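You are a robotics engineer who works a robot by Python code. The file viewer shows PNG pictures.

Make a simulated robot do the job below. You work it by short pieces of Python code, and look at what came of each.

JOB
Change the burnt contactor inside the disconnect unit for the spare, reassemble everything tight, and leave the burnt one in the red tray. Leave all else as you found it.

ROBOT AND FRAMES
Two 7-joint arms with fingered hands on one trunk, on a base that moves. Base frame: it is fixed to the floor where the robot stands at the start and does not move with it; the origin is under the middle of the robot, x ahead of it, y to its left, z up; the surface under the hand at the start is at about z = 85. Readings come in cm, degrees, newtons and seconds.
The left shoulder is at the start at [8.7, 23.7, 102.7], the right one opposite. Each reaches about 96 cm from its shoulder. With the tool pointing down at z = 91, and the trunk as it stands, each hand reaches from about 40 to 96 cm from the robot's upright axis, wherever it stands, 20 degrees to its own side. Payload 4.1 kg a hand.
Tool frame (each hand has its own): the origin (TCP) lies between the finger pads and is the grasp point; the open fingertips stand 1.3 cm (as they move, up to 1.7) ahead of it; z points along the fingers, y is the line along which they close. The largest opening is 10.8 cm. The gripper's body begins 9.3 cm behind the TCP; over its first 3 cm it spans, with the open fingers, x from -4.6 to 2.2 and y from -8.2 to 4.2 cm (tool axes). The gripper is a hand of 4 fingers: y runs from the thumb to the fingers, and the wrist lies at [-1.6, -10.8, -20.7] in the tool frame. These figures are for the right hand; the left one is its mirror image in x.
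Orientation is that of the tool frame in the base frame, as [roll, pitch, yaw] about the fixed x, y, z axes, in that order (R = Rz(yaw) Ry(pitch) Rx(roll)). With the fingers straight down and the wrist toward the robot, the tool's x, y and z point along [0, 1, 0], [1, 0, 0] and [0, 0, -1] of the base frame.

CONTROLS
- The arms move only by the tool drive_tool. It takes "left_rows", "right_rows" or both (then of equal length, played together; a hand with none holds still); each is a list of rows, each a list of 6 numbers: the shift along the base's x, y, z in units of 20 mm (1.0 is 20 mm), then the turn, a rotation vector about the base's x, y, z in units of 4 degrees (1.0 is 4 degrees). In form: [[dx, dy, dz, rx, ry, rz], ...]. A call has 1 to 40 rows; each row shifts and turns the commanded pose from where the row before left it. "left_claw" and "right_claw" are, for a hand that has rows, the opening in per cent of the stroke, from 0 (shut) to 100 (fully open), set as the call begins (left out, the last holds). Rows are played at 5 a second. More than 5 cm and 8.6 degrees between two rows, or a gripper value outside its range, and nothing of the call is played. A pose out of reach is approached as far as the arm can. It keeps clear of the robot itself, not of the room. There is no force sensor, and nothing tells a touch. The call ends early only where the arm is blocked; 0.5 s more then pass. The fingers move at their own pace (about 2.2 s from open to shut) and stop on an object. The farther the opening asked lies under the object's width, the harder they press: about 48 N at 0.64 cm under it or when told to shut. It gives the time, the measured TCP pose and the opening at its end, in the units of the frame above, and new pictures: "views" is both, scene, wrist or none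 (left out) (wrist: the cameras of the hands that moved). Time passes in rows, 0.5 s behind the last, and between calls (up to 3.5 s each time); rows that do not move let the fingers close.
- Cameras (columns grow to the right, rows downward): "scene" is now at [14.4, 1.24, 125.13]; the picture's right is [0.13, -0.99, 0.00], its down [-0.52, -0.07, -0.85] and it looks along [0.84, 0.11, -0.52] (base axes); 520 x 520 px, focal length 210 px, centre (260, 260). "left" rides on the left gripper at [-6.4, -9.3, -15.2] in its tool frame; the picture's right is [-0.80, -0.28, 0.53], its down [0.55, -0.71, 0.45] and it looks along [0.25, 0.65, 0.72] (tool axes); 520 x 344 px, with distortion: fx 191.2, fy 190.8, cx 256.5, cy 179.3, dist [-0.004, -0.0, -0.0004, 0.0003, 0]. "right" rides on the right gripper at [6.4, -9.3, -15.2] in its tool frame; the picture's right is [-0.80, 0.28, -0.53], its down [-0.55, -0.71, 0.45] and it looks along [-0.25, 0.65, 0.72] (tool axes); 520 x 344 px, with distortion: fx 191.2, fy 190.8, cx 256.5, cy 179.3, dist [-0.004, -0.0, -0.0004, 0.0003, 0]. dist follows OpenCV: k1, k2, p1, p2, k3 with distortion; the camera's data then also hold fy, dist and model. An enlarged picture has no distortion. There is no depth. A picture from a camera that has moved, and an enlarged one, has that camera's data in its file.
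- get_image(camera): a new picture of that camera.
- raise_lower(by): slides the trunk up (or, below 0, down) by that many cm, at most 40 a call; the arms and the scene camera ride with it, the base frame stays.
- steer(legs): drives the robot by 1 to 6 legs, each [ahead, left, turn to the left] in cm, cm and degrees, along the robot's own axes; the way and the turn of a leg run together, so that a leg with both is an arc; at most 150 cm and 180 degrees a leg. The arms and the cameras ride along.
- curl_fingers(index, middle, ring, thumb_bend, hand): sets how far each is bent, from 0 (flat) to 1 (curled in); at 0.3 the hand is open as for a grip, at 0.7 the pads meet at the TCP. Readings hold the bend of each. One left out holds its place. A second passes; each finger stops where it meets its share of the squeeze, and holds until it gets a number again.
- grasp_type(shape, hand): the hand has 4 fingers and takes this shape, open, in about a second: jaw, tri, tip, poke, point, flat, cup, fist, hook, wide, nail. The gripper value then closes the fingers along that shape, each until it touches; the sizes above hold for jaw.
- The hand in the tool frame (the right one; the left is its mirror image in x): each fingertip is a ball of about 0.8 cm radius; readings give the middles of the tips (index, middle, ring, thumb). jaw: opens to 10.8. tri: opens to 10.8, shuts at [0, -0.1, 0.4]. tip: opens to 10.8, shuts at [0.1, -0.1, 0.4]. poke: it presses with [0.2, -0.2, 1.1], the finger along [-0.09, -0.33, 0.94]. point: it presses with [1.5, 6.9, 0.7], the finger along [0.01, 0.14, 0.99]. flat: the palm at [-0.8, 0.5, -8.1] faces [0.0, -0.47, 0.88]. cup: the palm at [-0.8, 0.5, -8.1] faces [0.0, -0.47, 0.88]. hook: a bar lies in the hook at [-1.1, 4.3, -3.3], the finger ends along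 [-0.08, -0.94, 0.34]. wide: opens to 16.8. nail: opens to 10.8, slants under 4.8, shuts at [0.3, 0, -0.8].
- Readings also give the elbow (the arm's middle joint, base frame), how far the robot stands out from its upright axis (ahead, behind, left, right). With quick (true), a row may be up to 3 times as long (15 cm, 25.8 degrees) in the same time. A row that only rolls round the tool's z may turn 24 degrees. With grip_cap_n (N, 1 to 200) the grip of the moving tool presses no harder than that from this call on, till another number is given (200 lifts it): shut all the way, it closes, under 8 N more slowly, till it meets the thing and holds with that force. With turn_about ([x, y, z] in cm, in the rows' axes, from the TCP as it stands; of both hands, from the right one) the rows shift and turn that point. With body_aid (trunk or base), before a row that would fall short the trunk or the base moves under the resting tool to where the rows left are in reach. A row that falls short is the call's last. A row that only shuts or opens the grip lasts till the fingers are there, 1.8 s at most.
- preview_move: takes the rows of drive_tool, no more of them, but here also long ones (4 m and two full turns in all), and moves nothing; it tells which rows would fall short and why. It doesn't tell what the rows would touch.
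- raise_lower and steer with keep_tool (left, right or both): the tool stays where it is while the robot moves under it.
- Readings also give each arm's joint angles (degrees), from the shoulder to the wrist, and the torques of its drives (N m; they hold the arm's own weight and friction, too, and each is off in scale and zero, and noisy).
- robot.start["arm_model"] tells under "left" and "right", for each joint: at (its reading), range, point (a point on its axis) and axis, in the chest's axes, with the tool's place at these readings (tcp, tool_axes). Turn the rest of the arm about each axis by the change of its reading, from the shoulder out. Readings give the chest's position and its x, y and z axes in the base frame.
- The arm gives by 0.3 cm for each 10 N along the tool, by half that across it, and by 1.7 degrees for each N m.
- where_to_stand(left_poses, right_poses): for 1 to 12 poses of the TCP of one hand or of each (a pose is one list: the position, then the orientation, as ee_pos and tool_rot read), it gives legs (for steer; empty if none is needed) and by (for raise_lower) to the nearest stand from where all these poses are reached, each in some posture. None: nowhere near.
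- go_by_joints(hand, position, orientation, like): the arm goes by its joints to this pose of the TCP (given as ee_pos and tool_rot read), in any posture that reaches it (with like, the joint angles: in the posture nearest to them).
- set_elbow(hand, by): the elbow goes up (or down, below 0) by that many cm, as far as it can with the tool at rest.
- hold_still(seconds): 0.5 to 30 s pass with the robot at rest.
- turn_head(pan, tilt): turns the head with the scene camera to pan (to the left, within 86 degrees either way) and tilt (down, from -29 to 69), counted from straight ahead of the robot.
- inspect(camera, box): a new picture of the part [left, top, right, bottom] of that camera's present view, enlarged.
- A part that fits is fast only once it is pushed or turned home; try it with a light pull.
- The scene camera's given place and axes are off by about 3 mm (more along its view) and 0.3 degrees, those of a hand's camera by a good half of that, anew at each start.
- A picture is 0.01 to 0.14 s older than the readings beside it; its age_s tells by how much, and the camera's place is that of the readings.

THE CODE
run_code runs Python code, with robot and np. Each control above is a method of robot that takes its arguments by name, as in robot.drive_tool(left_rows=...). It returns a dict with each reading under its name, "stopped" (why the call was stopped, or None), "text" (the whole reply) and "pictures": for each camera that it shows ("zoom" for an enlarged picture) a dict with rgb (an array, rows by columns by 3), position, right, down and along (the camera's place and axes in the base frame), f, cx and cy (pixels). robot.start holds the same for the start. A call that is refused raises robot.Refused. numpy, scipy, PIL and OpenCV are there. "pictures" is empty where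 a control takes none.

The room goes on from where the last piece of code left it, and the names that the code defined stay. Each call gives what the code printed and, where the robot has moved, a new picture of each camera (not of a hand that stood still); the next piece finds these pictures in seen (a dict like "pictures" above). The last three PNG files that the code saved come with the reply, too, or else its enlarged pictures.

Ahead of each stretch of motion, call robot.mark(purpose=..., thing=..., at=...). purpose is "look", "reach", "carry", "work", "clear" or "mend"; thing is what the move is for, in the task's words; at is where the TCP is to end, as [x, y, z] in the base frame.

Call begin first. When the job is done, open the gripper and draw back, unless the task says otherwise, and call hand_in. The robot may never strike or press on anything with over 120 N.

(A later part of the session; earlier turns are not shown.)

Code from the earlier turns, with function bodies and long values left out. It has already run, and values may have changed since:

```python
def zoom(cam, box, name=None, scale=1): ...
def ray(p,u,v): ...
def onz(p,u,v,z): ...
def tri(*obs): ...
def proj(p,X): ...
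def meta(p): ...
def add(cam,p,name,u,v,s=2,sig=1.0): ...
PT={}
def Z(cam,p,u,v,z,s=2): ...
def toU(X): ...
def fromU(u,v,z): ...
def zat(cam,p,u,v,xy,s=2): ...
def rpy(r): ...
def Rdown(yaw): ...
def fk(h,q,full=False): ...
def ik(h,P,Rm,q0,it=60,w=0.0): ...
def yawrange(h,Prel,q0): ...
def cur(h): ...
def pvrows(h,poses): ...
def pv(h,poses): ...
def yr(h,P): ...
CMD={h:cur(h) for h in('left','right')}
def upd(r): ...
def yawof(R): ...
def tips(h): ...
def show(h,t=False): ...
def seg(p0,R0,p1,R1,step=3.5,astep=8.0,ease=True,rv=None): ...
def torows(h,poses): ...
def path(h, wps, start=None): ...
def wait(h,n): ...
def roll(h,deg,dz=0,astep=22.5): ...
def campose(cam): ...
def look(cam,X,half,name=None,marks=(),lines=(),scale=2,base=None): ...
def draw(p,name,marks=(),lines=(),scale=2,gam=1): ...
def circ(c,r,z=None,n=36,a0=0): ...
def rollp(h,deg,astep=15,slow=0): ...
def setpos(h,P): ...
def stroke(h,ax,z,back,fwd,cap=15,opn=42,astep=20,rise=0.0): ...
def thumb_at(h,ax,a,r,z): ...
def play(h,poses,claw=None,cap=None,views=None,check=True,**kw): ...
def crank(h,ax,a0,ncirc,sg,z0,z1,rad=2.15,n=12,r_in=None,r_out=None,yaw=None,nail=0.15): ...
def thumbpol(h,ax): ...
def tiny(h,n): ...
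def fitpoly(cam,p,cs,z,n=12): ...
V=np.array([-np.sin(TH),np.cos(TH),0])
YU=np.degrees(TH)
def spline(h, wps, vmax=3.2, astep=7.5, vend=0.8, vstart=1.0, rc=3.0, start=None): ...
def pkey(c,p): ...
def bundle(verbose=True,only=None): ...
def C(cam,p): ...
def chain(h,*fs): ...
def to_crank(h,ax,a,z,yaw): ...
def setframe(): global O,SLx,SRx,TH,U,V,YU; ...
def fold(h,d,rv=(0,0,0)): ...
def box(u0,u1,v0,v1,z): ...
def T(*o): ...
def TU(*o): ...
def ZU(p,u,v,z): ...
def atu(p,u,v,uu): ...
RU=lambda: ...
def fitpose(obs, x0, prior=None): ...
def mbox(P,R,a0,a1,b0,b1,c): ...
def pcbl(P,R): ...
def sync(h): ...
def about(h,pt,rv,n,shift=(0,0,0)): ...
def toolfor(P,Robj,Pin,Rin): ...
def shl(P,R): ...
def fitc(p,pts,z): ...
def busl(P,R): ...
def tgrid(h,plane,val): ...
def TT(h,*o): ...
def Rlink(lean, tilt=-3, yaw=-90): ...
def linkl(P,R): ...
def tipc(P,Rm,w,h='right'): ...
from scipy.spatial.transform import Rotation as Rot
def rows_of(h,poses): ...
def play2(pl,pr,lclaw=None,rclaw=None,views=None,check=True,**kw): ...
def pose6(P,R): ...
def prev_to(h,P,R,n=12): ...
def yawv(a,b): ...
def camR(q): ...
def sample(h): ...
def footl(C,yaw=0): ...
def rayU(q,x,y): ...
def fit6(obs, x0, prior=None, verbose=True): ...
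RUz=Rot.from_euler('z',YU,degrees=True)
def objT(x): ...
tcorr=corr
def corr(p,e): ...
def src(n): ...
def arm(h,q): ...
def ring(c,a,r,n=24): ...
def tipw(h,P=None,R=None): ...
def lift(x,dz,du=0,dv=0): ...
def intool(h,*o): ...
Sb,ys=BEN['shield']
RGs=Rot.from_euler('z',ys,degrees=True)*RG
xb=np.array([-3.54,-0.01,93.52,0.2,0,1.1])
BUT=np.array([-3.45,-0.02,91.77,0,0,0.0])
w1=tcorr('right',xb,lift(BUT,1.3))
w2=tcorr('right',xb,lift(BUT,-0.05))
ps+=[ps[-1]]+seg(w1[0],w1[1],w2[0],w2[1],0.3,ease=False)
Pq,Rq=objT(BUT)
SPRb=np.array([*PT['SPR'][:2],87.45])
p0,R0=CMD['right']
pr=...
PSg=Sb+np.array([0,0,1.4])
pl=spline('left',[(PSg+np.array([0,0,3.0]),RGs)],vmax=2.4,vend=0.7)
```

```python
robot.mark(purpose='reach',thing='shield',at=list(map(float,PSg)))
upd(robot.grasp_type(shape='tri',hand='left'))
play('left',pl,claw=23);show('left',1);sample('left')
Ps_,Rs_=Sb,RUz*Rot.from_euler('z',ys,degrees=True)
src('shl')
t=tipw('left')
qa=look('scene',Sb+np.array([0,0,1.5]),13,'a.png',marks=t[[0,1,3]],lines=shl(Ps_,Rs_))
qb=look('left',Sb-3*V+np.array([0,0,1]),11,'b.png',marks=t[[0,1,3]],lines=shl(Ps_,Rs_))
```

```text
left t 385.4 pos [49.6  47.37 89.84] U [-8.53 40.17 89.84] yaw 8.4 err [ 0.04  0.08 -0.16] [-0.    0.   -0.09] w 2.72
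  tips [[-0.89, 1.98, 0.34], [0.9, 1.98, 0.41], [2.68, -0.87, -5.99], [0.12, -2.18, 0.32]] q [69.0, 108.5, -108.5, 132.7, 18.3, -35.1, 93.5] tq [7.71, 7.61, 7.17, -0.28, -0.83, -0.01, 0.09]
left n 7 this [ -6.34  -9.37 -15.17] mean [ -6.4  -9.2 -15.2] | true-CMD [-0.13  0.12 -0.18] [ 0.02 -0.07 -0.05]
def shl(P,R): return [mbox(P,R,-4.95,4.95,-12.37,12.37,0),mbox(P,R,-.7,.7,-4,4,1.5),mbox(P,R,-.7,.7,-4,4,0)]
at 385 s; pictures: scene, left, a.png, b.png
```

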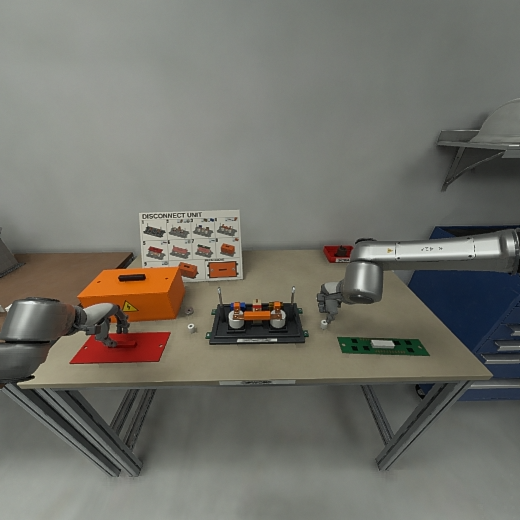

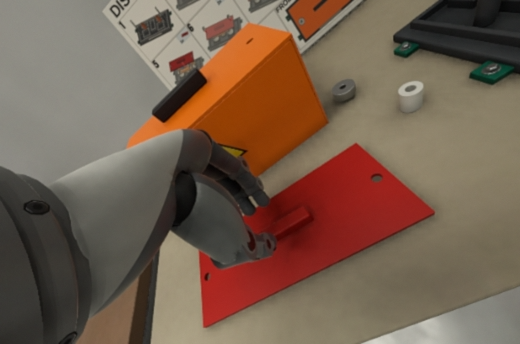

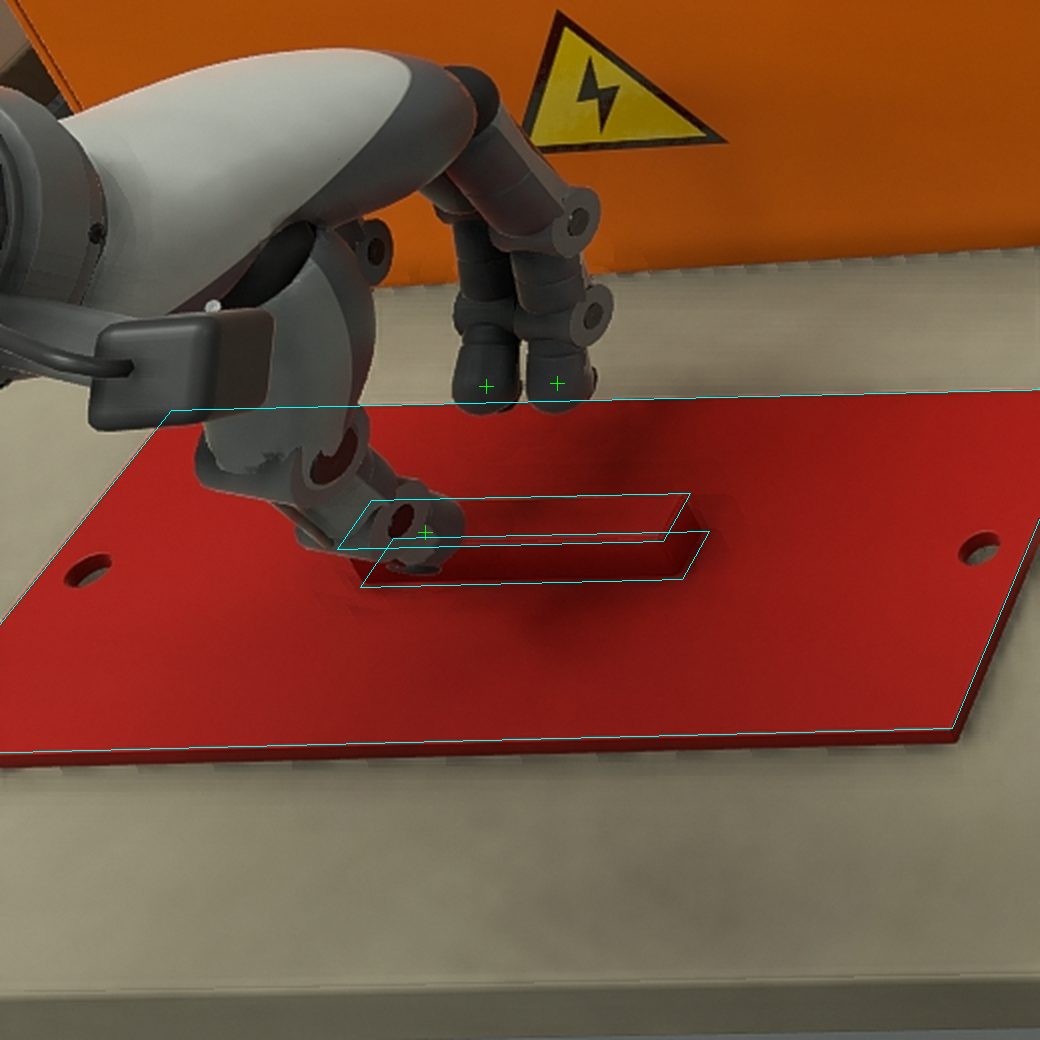

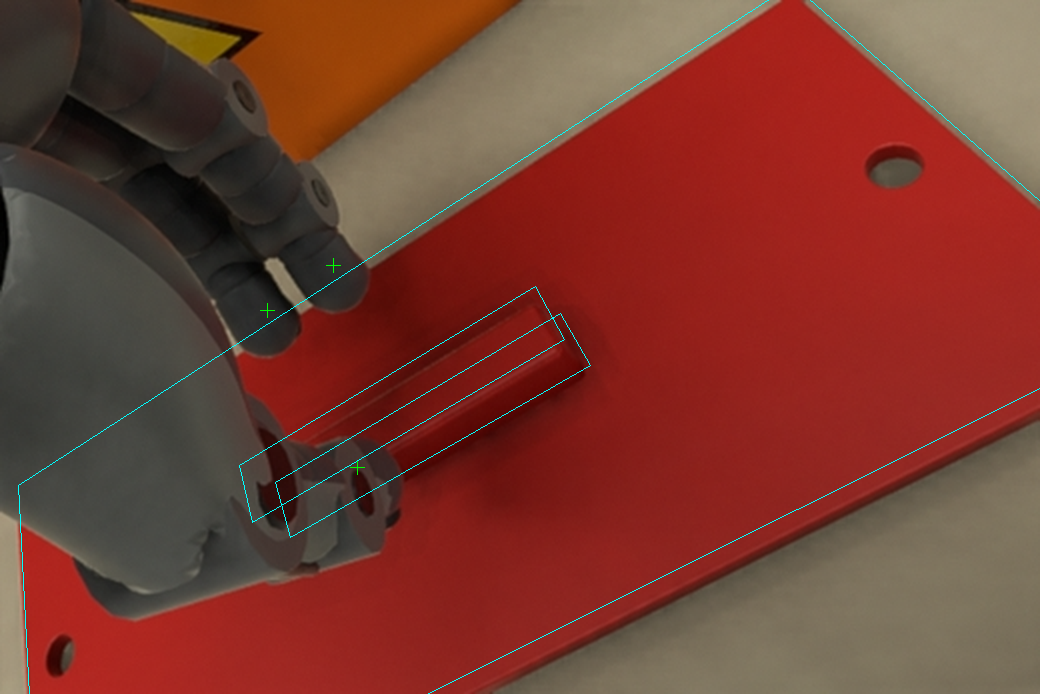

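```python
fold('left',[-0.05,0.08,-0.1])
play('left',spline('left',[(PSg,RGs)],vend=0.4,vstart=0.7));show('left',1)
play('left',wait('left',5),claw=0,cap=16);show('left',1);sample('left')
t=tipw('left')
qa=look('scene',Sb+np.array([0,0,1.0]),14,'a.png',marks=t[[0,1,3]],lines=shl(Ps_,Rs_))
qb=look('left',Sb-3*V+np.array([0,0,1]),13,'b.png',marks=t[[0,1,3]],lines=shl(Ps_,Rs_))
```

```text
left t 386.7 pos [49.53 47.43 86.99] U [-8.59 40.24 86.99] yaw 8.5 err [-0.03  0.14 -0.01] [-0.    0.    0.01] w 2.62
  tips [[-0.89, 1.98, 0.34], [0.9, 1.98, 0.41], [2.75, -0.66, -6.04], [0.07, -2.11, 0.36]] q [65.2, 105.5, -109.1, 130.0, 10.5, -34.3, 100.3] tq [7.8, 8.76, 6.92, -0.23, -0.51, 0.0, 0.04]
left t 388.8 pos [49.53 47.38 86.96] U [-8.6  40.19 86.96] yaw 8.4 err [-0.03  0.09 -0.04] [-0.    0.   -0.09] w 0.95
  tips [[-0.96, 1.1, 0.38], [1.02, 0.97, 0.38], [2.68, -0.55, -6.92], [0.0, -1.4, 0.31]] q [65.2, 105.5, -109.1, 130.0, 10.4, -34.3, 100.3] tq [8.29, 9.61, 6.96, 0.11, -0.73, -0.3, 0.07]
left n 8 this [ -6.49  -9.36 -15.12] mean [ -6.41  -9.22 -15.19] | true-CMD [-0.16 -0.01 -0.12] [ 0.03  0.07 -0.16]
at 389 s; pictures: scene, left, a.png, b.png
```

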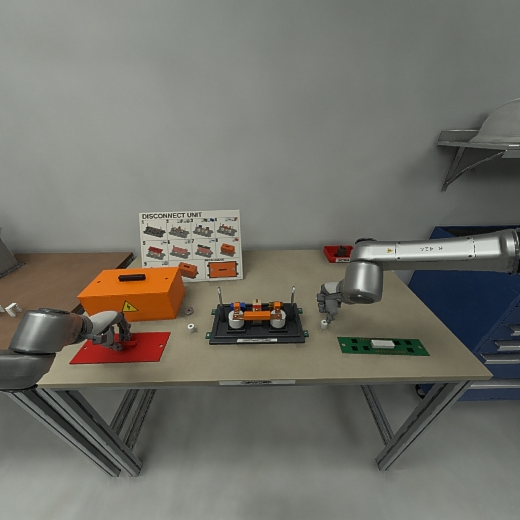

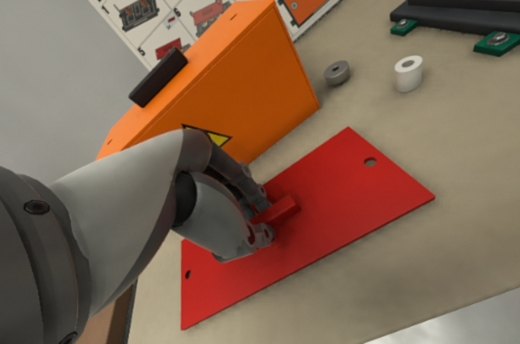

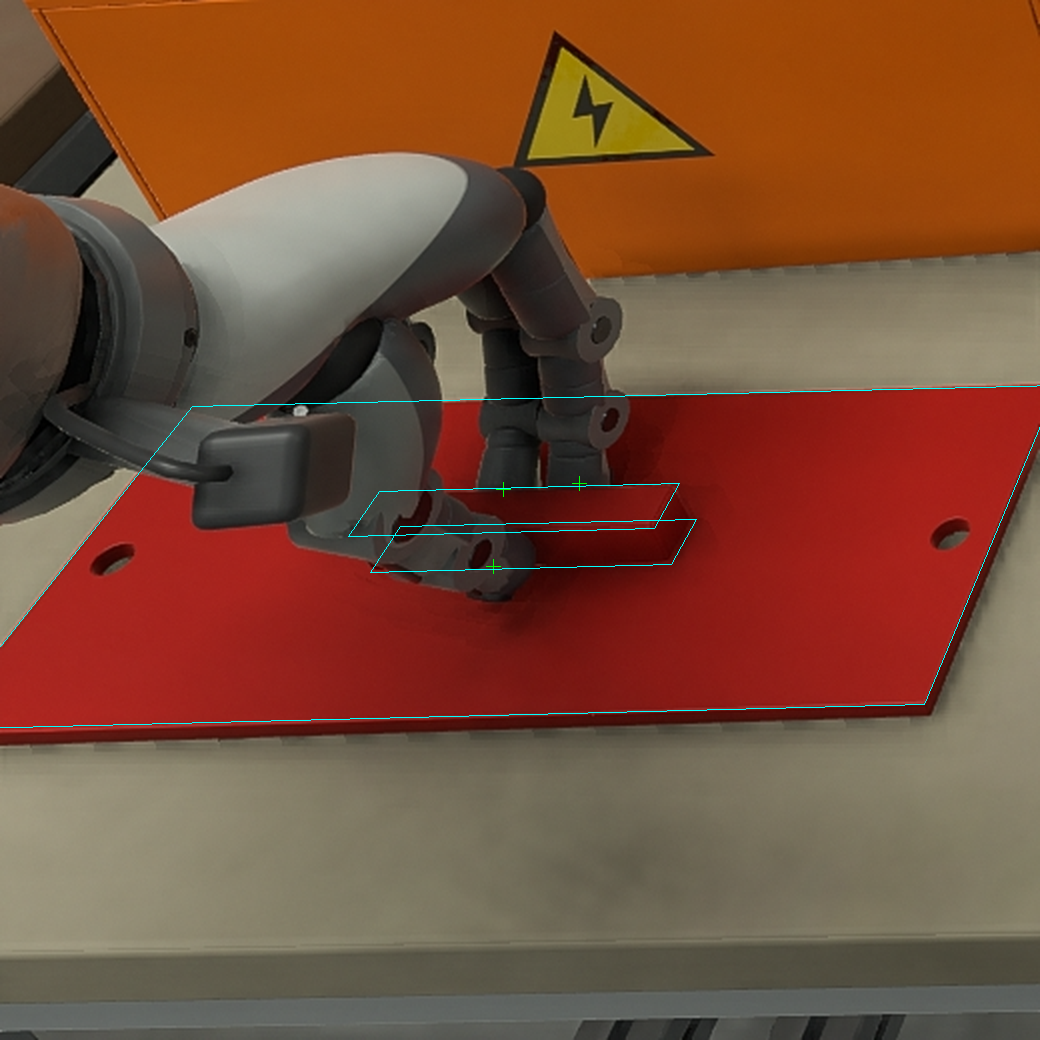

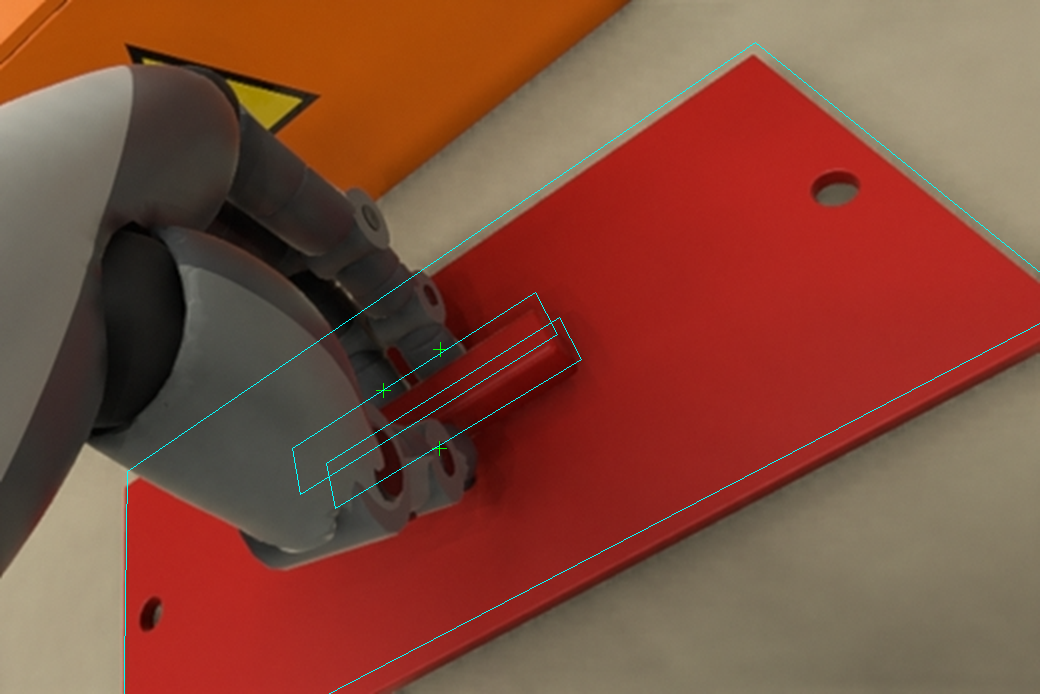

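```python
qSB=(qa,qb,CMD['left'])
xs=np.array([-8.62,40.1,85.6,0,0,0.5]);SHT=np.array([0,0,93.9,0,0,0.])
wh=tcorr('left',xs,lift(SHT,8.0));Bl=CMD['left']
robot.mark(purpose='carry',thing='shield',at=[float(v) for v in tcorr('left',xs,SHT)[0]])
ps=spline('left',[(Bl[0]+np.array([0,0,6.0]),Bl[1]),(fromU(-8,22,104),wh[1]),(fromU(-2,3,104.8),wh[1]),wh],vmax=2.8,vstart=0.5,vend=0.5,rc=4)
for q,Q in ps: print(np.round(toU(q),1),end=' ')
play('left',ps);show('left',1);sample('left')
def shl2(P,R): return shl(P,R)[:1]+[[P+R.apply(x) for x in circ(np.array([0,s*11.19,0]),.52,n=20)] for s in(1,-1)]
Pq,Rq=objT(lift(SHT,8.0))
qa=look('scene',fromU(0,0,101.5),14,'a.png',lines=shl2(Pq,Rq))
qb=look('left',fromU(0,-3,101.9),15,'b.png',lines=shl2(Pq,Rq))
qc=look('right',fromU(0,-11,101),7,'c.png',lines=shl2(Pq,Rq),marks=[PT['SR']])
```

```text
[-8.6 40.1 87.5] [-8.6 40.1 88.5] [-8.6 40.1 90.1] [-8.6 39.7 92.2] [-8.5 38.2 94.1] [-8.4 35.9 95.6] [-8.4 33.5 97. ] [-8.3 31.1 98.5] [-8.2 28.7 99.9] [ -8.1  26.4 101.3] [ -8.   24.  102.7] [ -7.7  21.5 103.6] [ -7.   18.9 104.1] [ -6.2  16.3 104.2] [ -5.4  13.7 104.4] [ -4.5  11.  104.5] [ -3.7   8.4 104.6] [ -2.9   5.7 104.7] [ -2.1   3.5 104.7] [ -1.2   1.9 104.2] [ -0.6   0.9 103.7] [ -0.2   0.4 103.5] [  0.   -0.  103.3] Traceback (most recent call last):
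  File "code133", line 7, in <module>
    play('left',ps);show('left',1);sample('left')
    ~~~~^^^^^^^^^^^
  File "code21", line 5, in play
    if 'short' in r['text']: raise RuntimeError('preview: '+r['text'])
                             ^^^^^^^^^^^^^^^^^^^^^^^^^^^^^^^^^^^^^^^^^
RuntimeError: preview: left hand would fall short: row 11 (row 11: joint 4, 6 at its end (1 is at the shoulder); short by 1.9 cm and 0.0 degrees; another posture of the arm reaches the last pose; with body_aid the robot looks for a place from which the rows are in reach)
left fingertips at the last pose, as now bent (base frame): [[64.9, 7.9, 102.9], [64.5, 9.8, 102.9], [62.3, 11.2, 110.2], [62.3, 8.5, 102.9]]
at 389 s; pictures: scene
```

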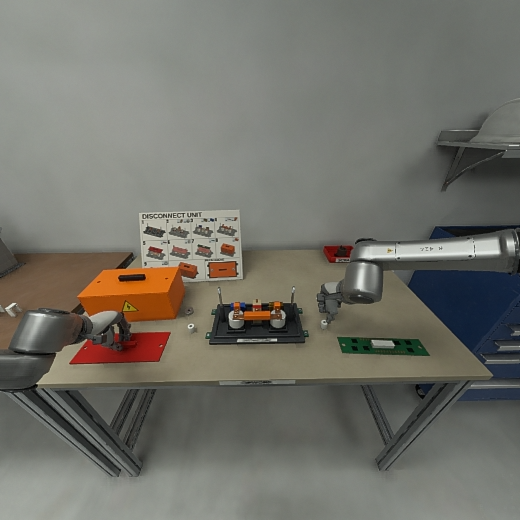

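```python
ps=spline('left',[(Bl[0]+np.array([0,0,5.0]),Bl[1]),(fromU(-5.5,38,100),wh[1]),(fromU(-1,25,104.3),wh[1]),(fromU(0,4,104.6),wh[1]),wh],vmax=2.8,vstart=0.5,vend=0.5,rc=4)
for q,Q in ps: print(np.round(toU(q),1),end=' ')
play('left',ps);show('left',1);sample('left')
def shl2(P,R): return shl(P,R)[:1]+[[P+R.apply(x) for x in circ(np.array([0,s*11.19,0]),.52,n=20)] for s in(1,-1)]
Pq,Rq=objT(lift(SHT,8.0))
qa=look('scene',fromU(0,0,101.5),14,'a.png',lines=shl2(Pq,Rq))
qb=look('left',fromU(0,-3,101.9),15,'b.png',lines=shl2(Pq,Rq))
qc=look('right',fromU(0,-11,101),7,'c.png',lines=shl2(Pq,Rq),marks=[PT['SR']])
```

```text
[-8.6 40.1 87.5] [-8.6 40.1 88.5] [-8.6 40.1 90.1] [-8.3 39.9 92.3] [-7.5 39.3 94.9] [-6.5 38.6 97.4] [-5.6 37.4 99.3] [ -4.7  35.5 100.7] [ -3.8  33.1 101.6] [ -2.9  30.6 102.5] [ -2.1  28.1 103.3] [ -1.4  25.5 103.9] [ -1.   22.8 104.3] [ -0.8  20.1 104.4] [ -0.6  17.3 104.4] [ -0.5  14.5 104.4] [ -0.4  11.8 104.5] [ -0.2   9.  104.5] [ -0.1   6.2 104.6] [ -0.    3.9 104.4] [  0.    2.1 104. ] [  0.    1.  103.6] [  0.    0.5 103.5] [  0.   -0.  103.3] left t 394.1 pos [ 63.87   8.5  103.25] U [  0.2   -0.31 103.25] yaw 8.0 err [ 0.2  -0.28 -0.05] [-0.11  0.09  0.01] w 0.83
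  tips [[-0.84, 1.04, 0.43], [1.02, 0.97, 0.38], [2.69, -0.47, -7.1], [0.0, -1.4, 0.31]] q [100.1, 53.9, -94.3, 124.9, 57.4, -77.9, 107.6] tq [21.85, 6.21, 9.86, -2.18, -1.72, -0.3, 0.15]
left n 9 this [ -6.32  -9.35 -15.04] mean [ -6.4   -9.23 -15.17] | true-CMD [ 0.08 -0.25 -0.2 ] [-0.2   0.11 -0.03]
at 394 s; pictures: scene, left, a.png, b.png, c.png
```

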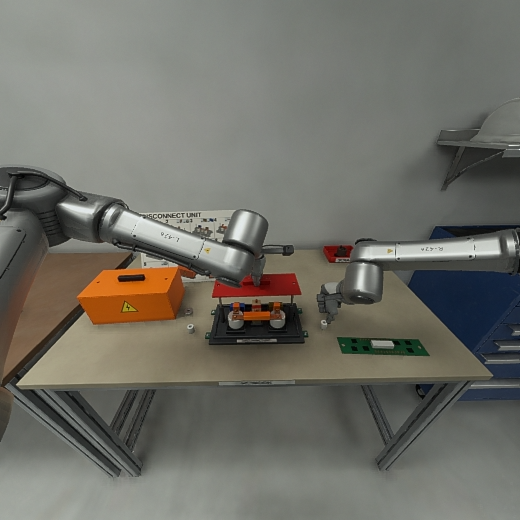

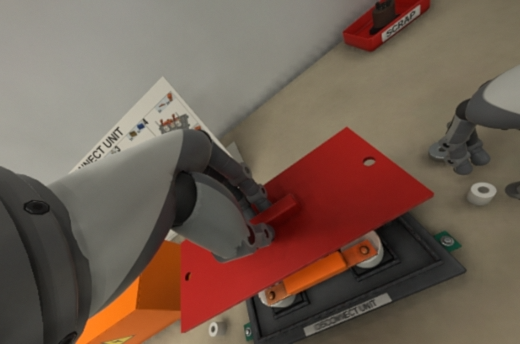

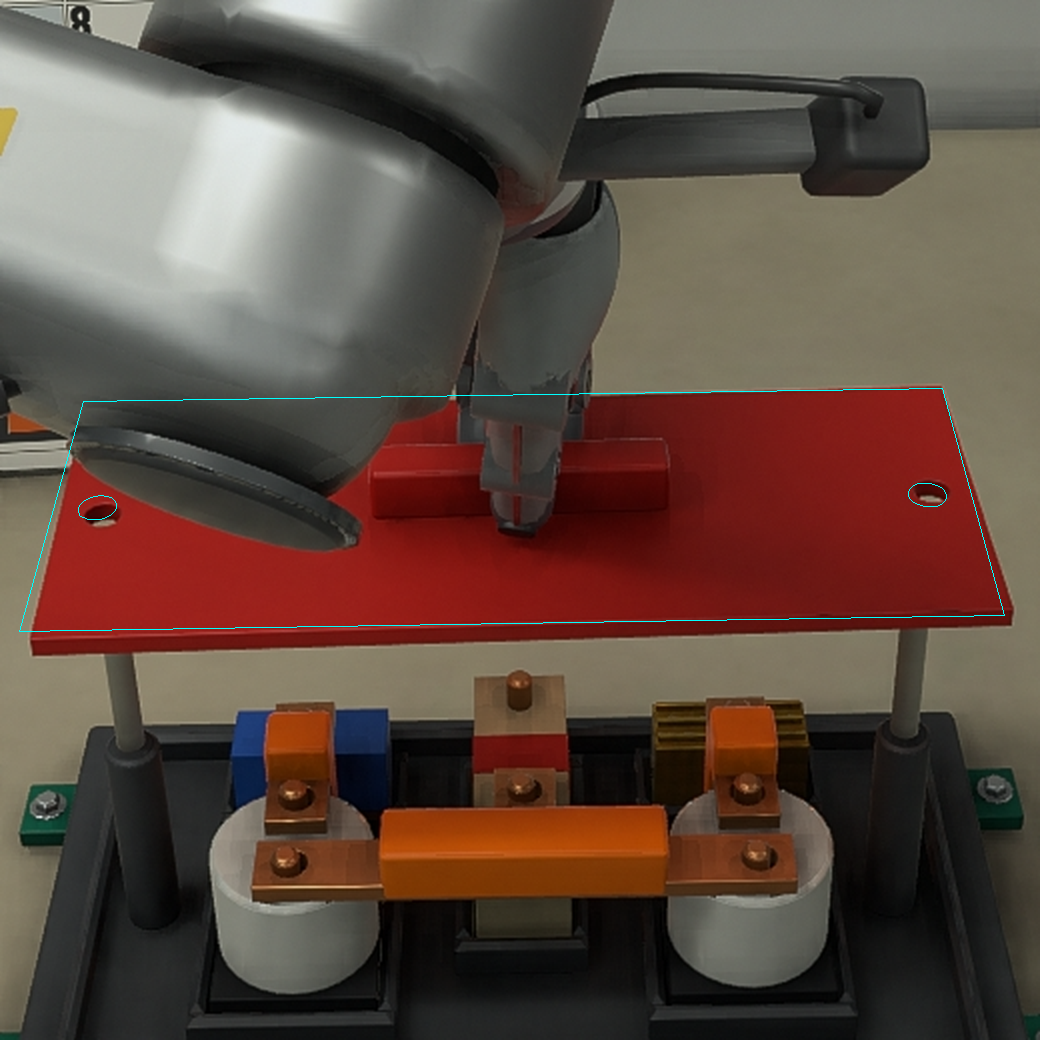

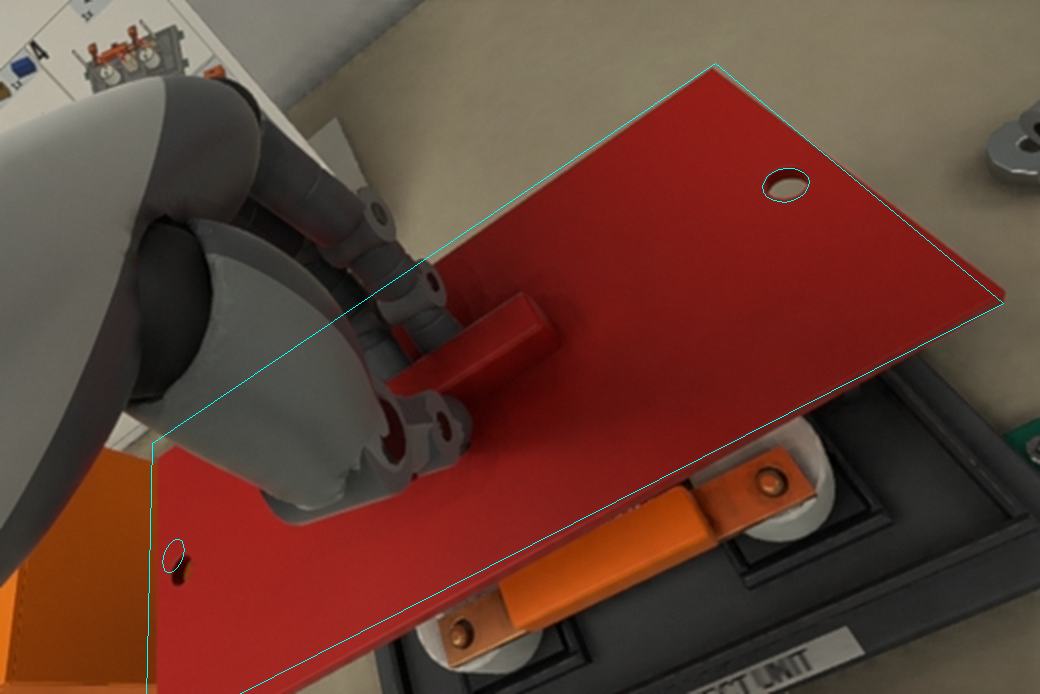

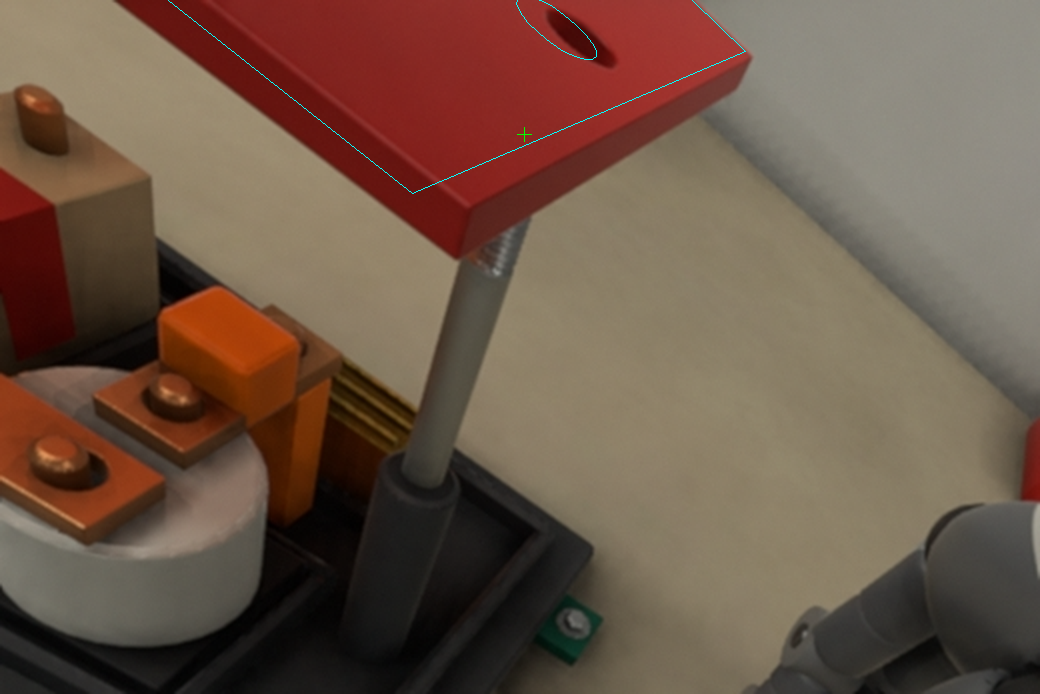

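```python
s1=look('scene',fromU(-2,10,101.5),4.5,'a.png')
s2=look('scene',fromU(-0.5,-10,101.5),4.5,'b.png')
s3=look('left',fromU(0,-11,101.9),7.5,'c.png')
```

```text
at 394 s; pictures: a.png, b.png, c.png
```

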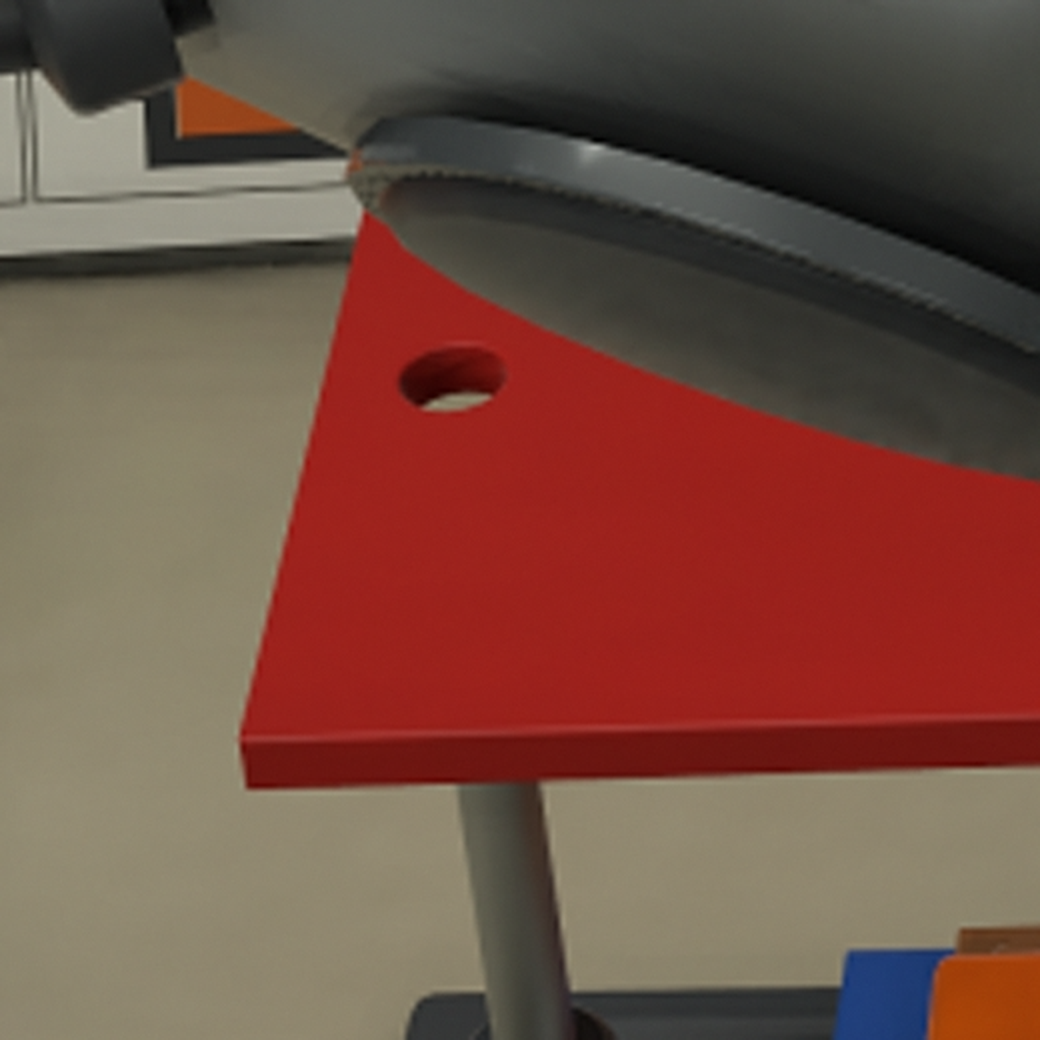

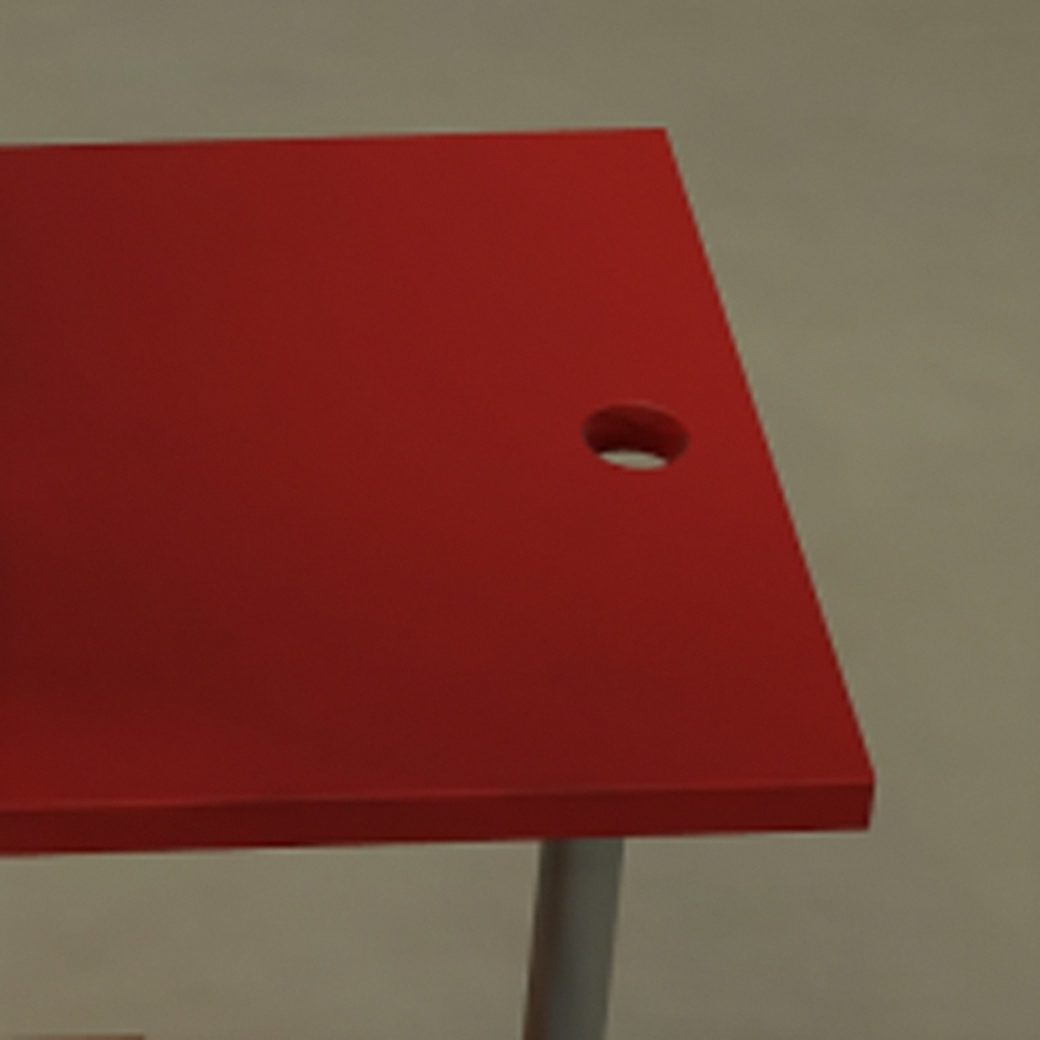

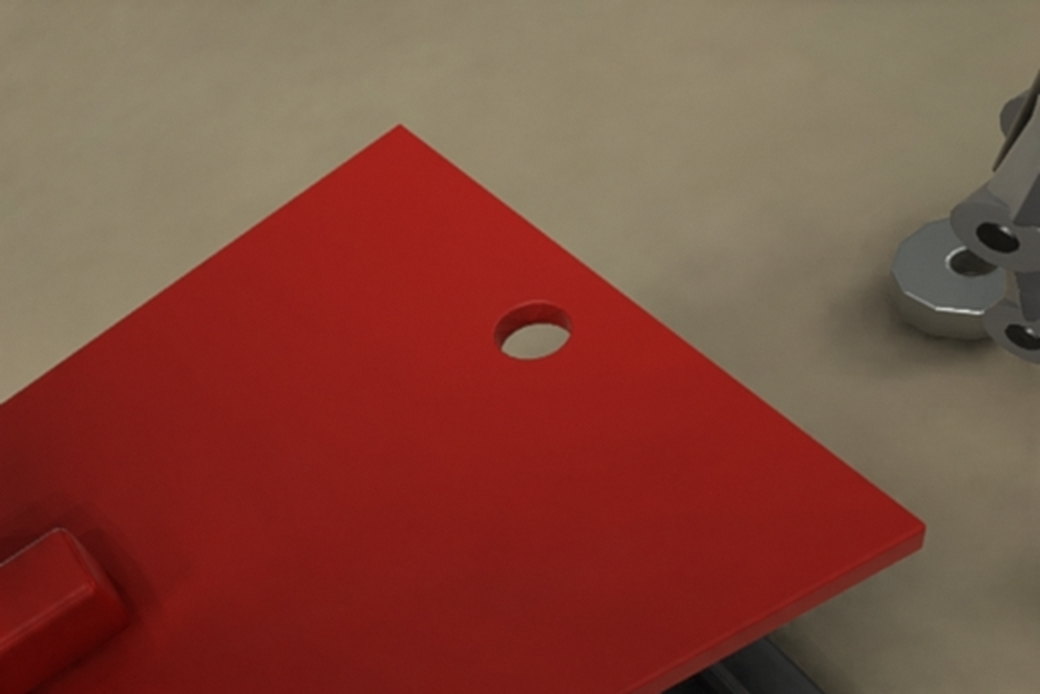

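```python
a_,b_=4.95,12.36
SM=dict(FL=(-a_,b_,0),FR=(-a_,-b_,0),BL=(a_,b_,0),BR=(a_,-b_,0),hL=(0,11.17,0),hR=(0,-11.17,0),FL0=(-a_,b_,-.45),FR0=(-a_,-b_,-.45),BR0=(a_,-b_,-.45))
oa=[(s1,240,741,SM['FL']),(s1,247,789,SM['FL0']),(s1,453,378,SM['hL']),(s2,875,780,SM['FR']),(s2,869,828,SM['FR0']),(s2,636,436,SM['hR']),(s2,666,128,SM['BR'])]
ob=[(s3,400,124,SM['BR']),(s3,533,330,SM['hR']),(s3,926,527,SM['FR']),(qb,181,570,SM['hL'],0.6)]
oc=[(qc,470,209,SM['FR']),(qc,458,260,SM['FR0']),(qc,752,57,SM['BR']),(qc,735,91,SM['BR0']),(qc,581,36,SM['hR'],0.5)]
for nm,o in dict(scene=oa,sl=oa+ob,sr=oa+oc,all=oa+ob+oc).items():
    print(nm);x=fit6(o,lift(SHT,8),prior=[1,1,1,5,5,10])
    Pq,Rq=objT(x);print('  holes',toU(Pq+Rq.apply(SM['hL'])),toU(Pq+Rq.apply(SM['hR'])))
print('hR tri',TU((s2,636,436),(s3,533,330)),'hL tri',TU((s1,453,378),(qb,181,570)))
# stud shanks as seen in the same pictures
print('L shank',atu(s1,500,790,0),atu(s1,531,1000,0),'R shank',atu(s2,582,845,0),atu(s2,565,1035,0))
print('R post top by right cam',ZU(qc,423,478,93.45))
```

```text
scene
pose [ -0.05  -0.19 101.86   0.18   0.14   1.47] sd [0.05 0.01 0.04 0.2  0.25 0.21] res [0.03 0.04 0.02 0.03 0.04 0.01 0.01]
  holes [ -0.33  10.98 101.89] [  0.24 -11.36 101.82]
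sl
pose [ -0.11  -0.16 101.85   0.25   0.69   1.54] sd [0.03 0.01 0.02 0.13 0.21 0.12] res [0.06 0.05 0.06 0.05 0.02 0.06 0.09 0.12 0.07 0.08 0.11]
  holes [ -0.41  11.   101.9 ] [  0.19 -11.33 101.8 ]
sr
pose [ -0.02  -0.2  101.84   0.18   0.5    1.59] sd [0.04 0.01 0.03 0.12 0.16 0.13] res [0.02 0.05 0.04 0.02 0.08 0.01 0.02 0.07 0.05 0.06 0.08 0.05]
  holes [ -0.33  10.96 101.88] [  0.29 -11.37 101.81]
all
pose [ -0.1   -0.19 101.86   0.24   0.75   1.63] sd [0.02 0.01 0.02 0.09 0.14 0.09] res [0.04 0.03 0.05 0.03 0.06 0.03 0.06 0.14 0.11 0.12 0.11 0.1  0.09 0.1  0.07 0.06]
  holes [ -0.42  10.98 101.91] [  0.21 -11.35 101.81]
hR tri (array([  0.  , -11.27, 102.01]), [0.04, 0.04]) hL tri (array([ -0.55,  10.91, 101.96]), [0.11, 0.11])
L shank [ 0.   11.18 96.63] [ 0.   11.17 93.9 ] R shank [  0.   -11.17  97.08] [ -0.   -11.18  94.64]
R post top by right cam [ -0.1  -11.3   93.45]
at 394 s; pictures: none, as the robot has not moved
```

```python
xs=np.array([-0.05,-0.19,101.85,0.2,0.4,1.5])
Bl=CMD['left']
w1=tcorr('left',xs,lift(SHT,101.3-93.9));w2=tcorr('left',xs,lift(SHT,100.6-93.9))
robot.mark(purpose='work',thing='shield',at=[float(v) for v in tcorr('left',xs,SHT)[0]])
ps=path('left',[(w1[0],w1[1],0.25)])
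ps+=[ps[-1]]+seg(w1[0],w1[1],w2[0],w2[1],0.2,ease=False)
play('left',ps);show('left',1);sample('left')
Pq,Rq=objT(lift(SHT,100.6-93.9))
s1=look('scene',fromU(-2,10,100.5),4.5,'a.png',lines=shl2(Pq,Rq))
s2=look('scene',fromU(-0.5,-10,100.5),4.5,'b.png',lines=shl2(Pq,Rq))
s3=look('left',fromU(0,-11,100.6),7.5,'c.png',lines=shl2(Pq,Rq))
```

```text
left t 396.4 pos [ 63.84   8.88 101.97] U [  0.22   0.07 101.97] yaw 6.4 err [ 0.15 -0.1  -0.08] [ 0.17  0.22 -0.09] w 0.87
  tips [[-0.84, 1.04, 0.43], [0.94, 0.99, 0.41], [2.69, -0.47, -7.1], [0.02, -1.5, 0.3]] q [99.6, 54.3, -95.9, 125.3, 55.2, -76.2, 107.4] tq [22.19, 5.47, 10.01, -3.03, -1.59, -0.35, 0.13]
left n 10 this [ -6.58  -9.29 -15.13] mean [ -6.42  -9.24 -15.17] | true-CMD [ 0.12 -0.26 -0.12] [ 0.13  0.2  -0.01]
at 396 s; pictures: scene, left, a.png, b.png, c.png
```

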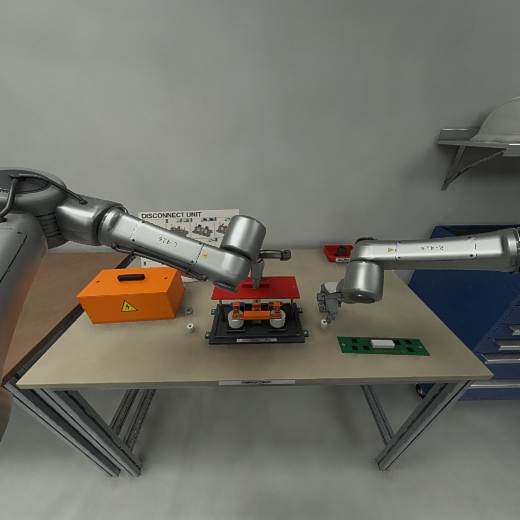

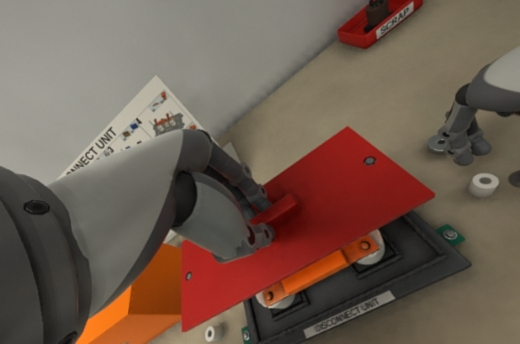

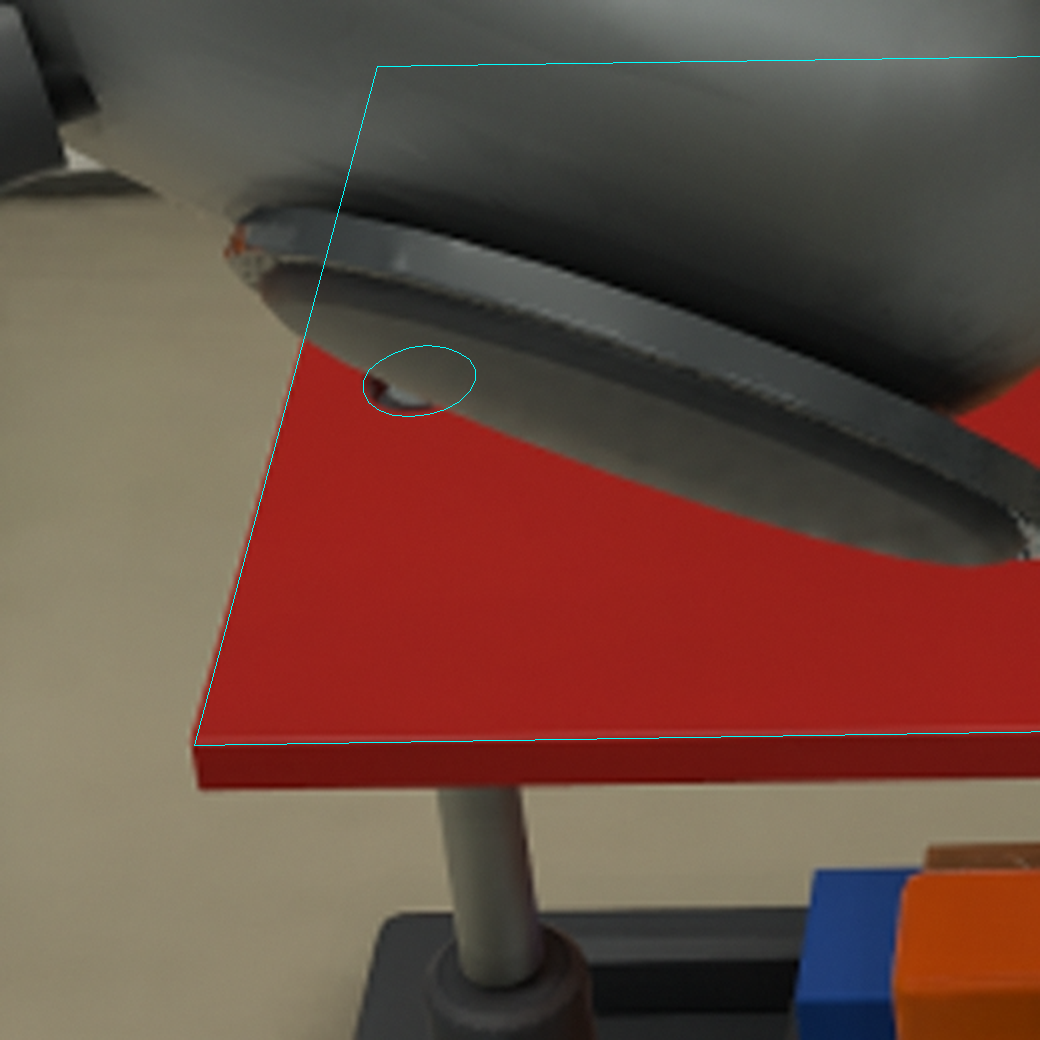

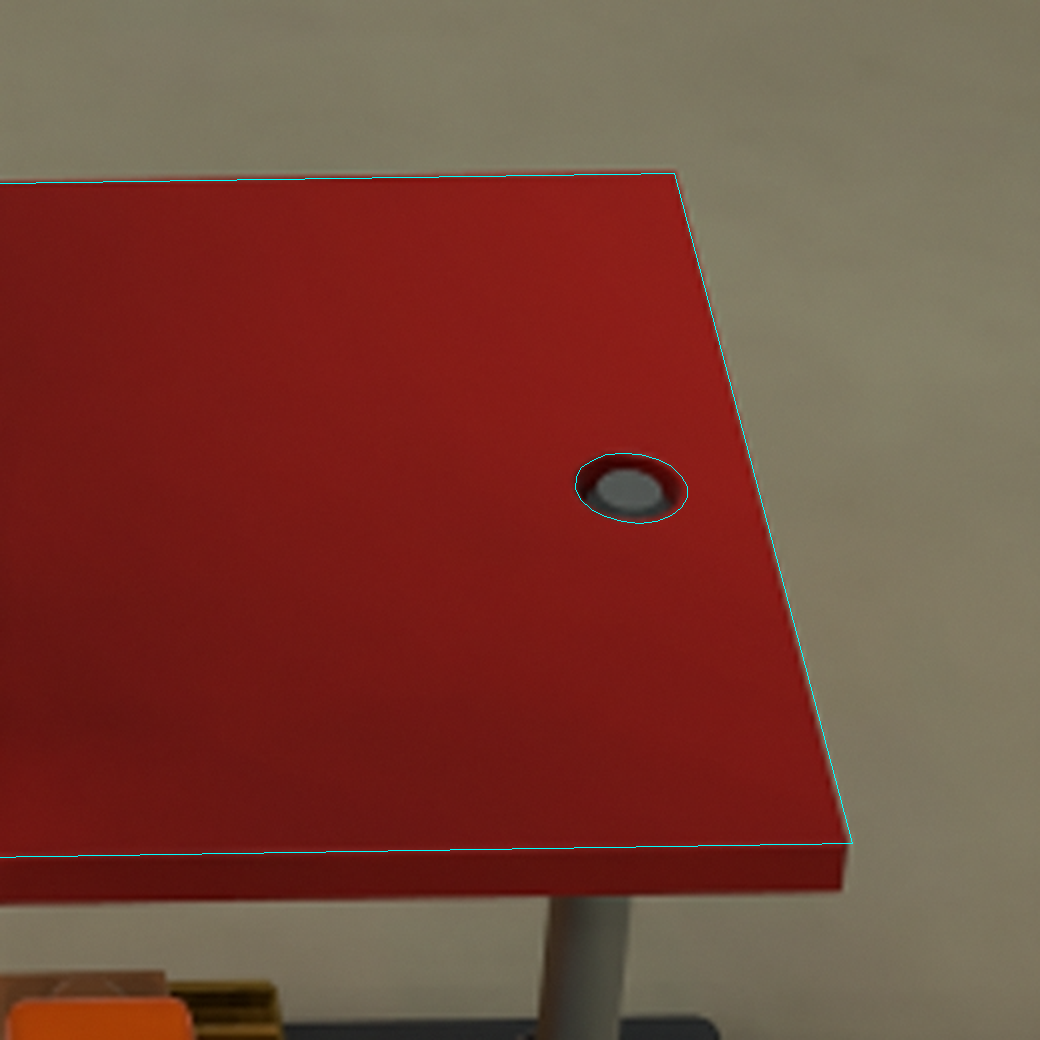

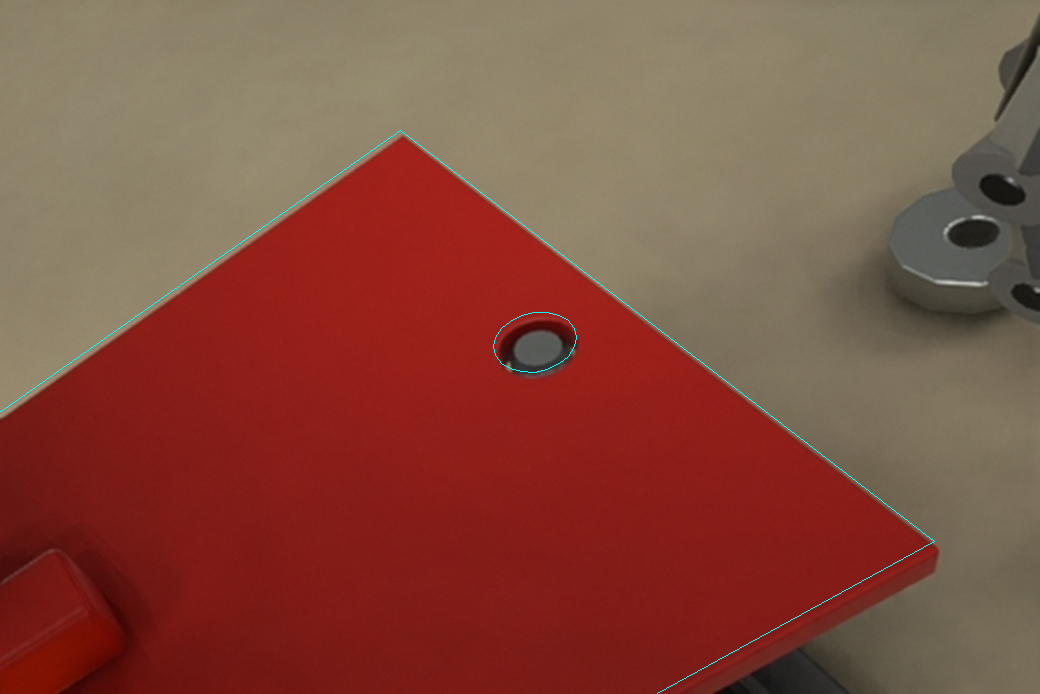

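```python
w3=tcorr('left',xs,lift(SHT,97.4-93.9),base=Bl)
play('left',seg(*CMD['left'],w3[0],w3[1],0.45,ease=False));show('left',1);sample('left')
Pq,Rq=objT(lift(SHT,97.4-93.9))
qa=look('scene',fromU(0,0,97),14,'a.png',lines=shl2(Pq,Rq))
qb=look('left',fromU(0,-3,97.4),15,'b.png',lines=shl2(Pq,Rq))
```

```text
left t 398.5 pos [63.68  8.73 98.87] U [ 0.04 -0.05 98.87] yaw 6.4 err [-0.01 -0.25  0.02] [ 0.18  0.12 -0.09] w 0.95
  tips [[-1.07, 0.99, 0.42], [0.94, 0.99, 0.41], [2.69, -0.47, -7.1], [0.02, -1.5, 0.3]] q [96.2, 52.8, -97.1, 125.0, 50.7, -76.2, 109.4] tq [21.46, 5.36, 9.83, -1.54, -1.62, -0.22, 0.08]
left n 11 this [ -6.4   -9.13 -15.14] mean [ -6.42  -9.23 -15.17] | true-CMD [ 0.09 -0.24 -0.01] [ 0.08  0.12 -0.07]
at 398 s; pictures: scene, left, a.png, b.png
```

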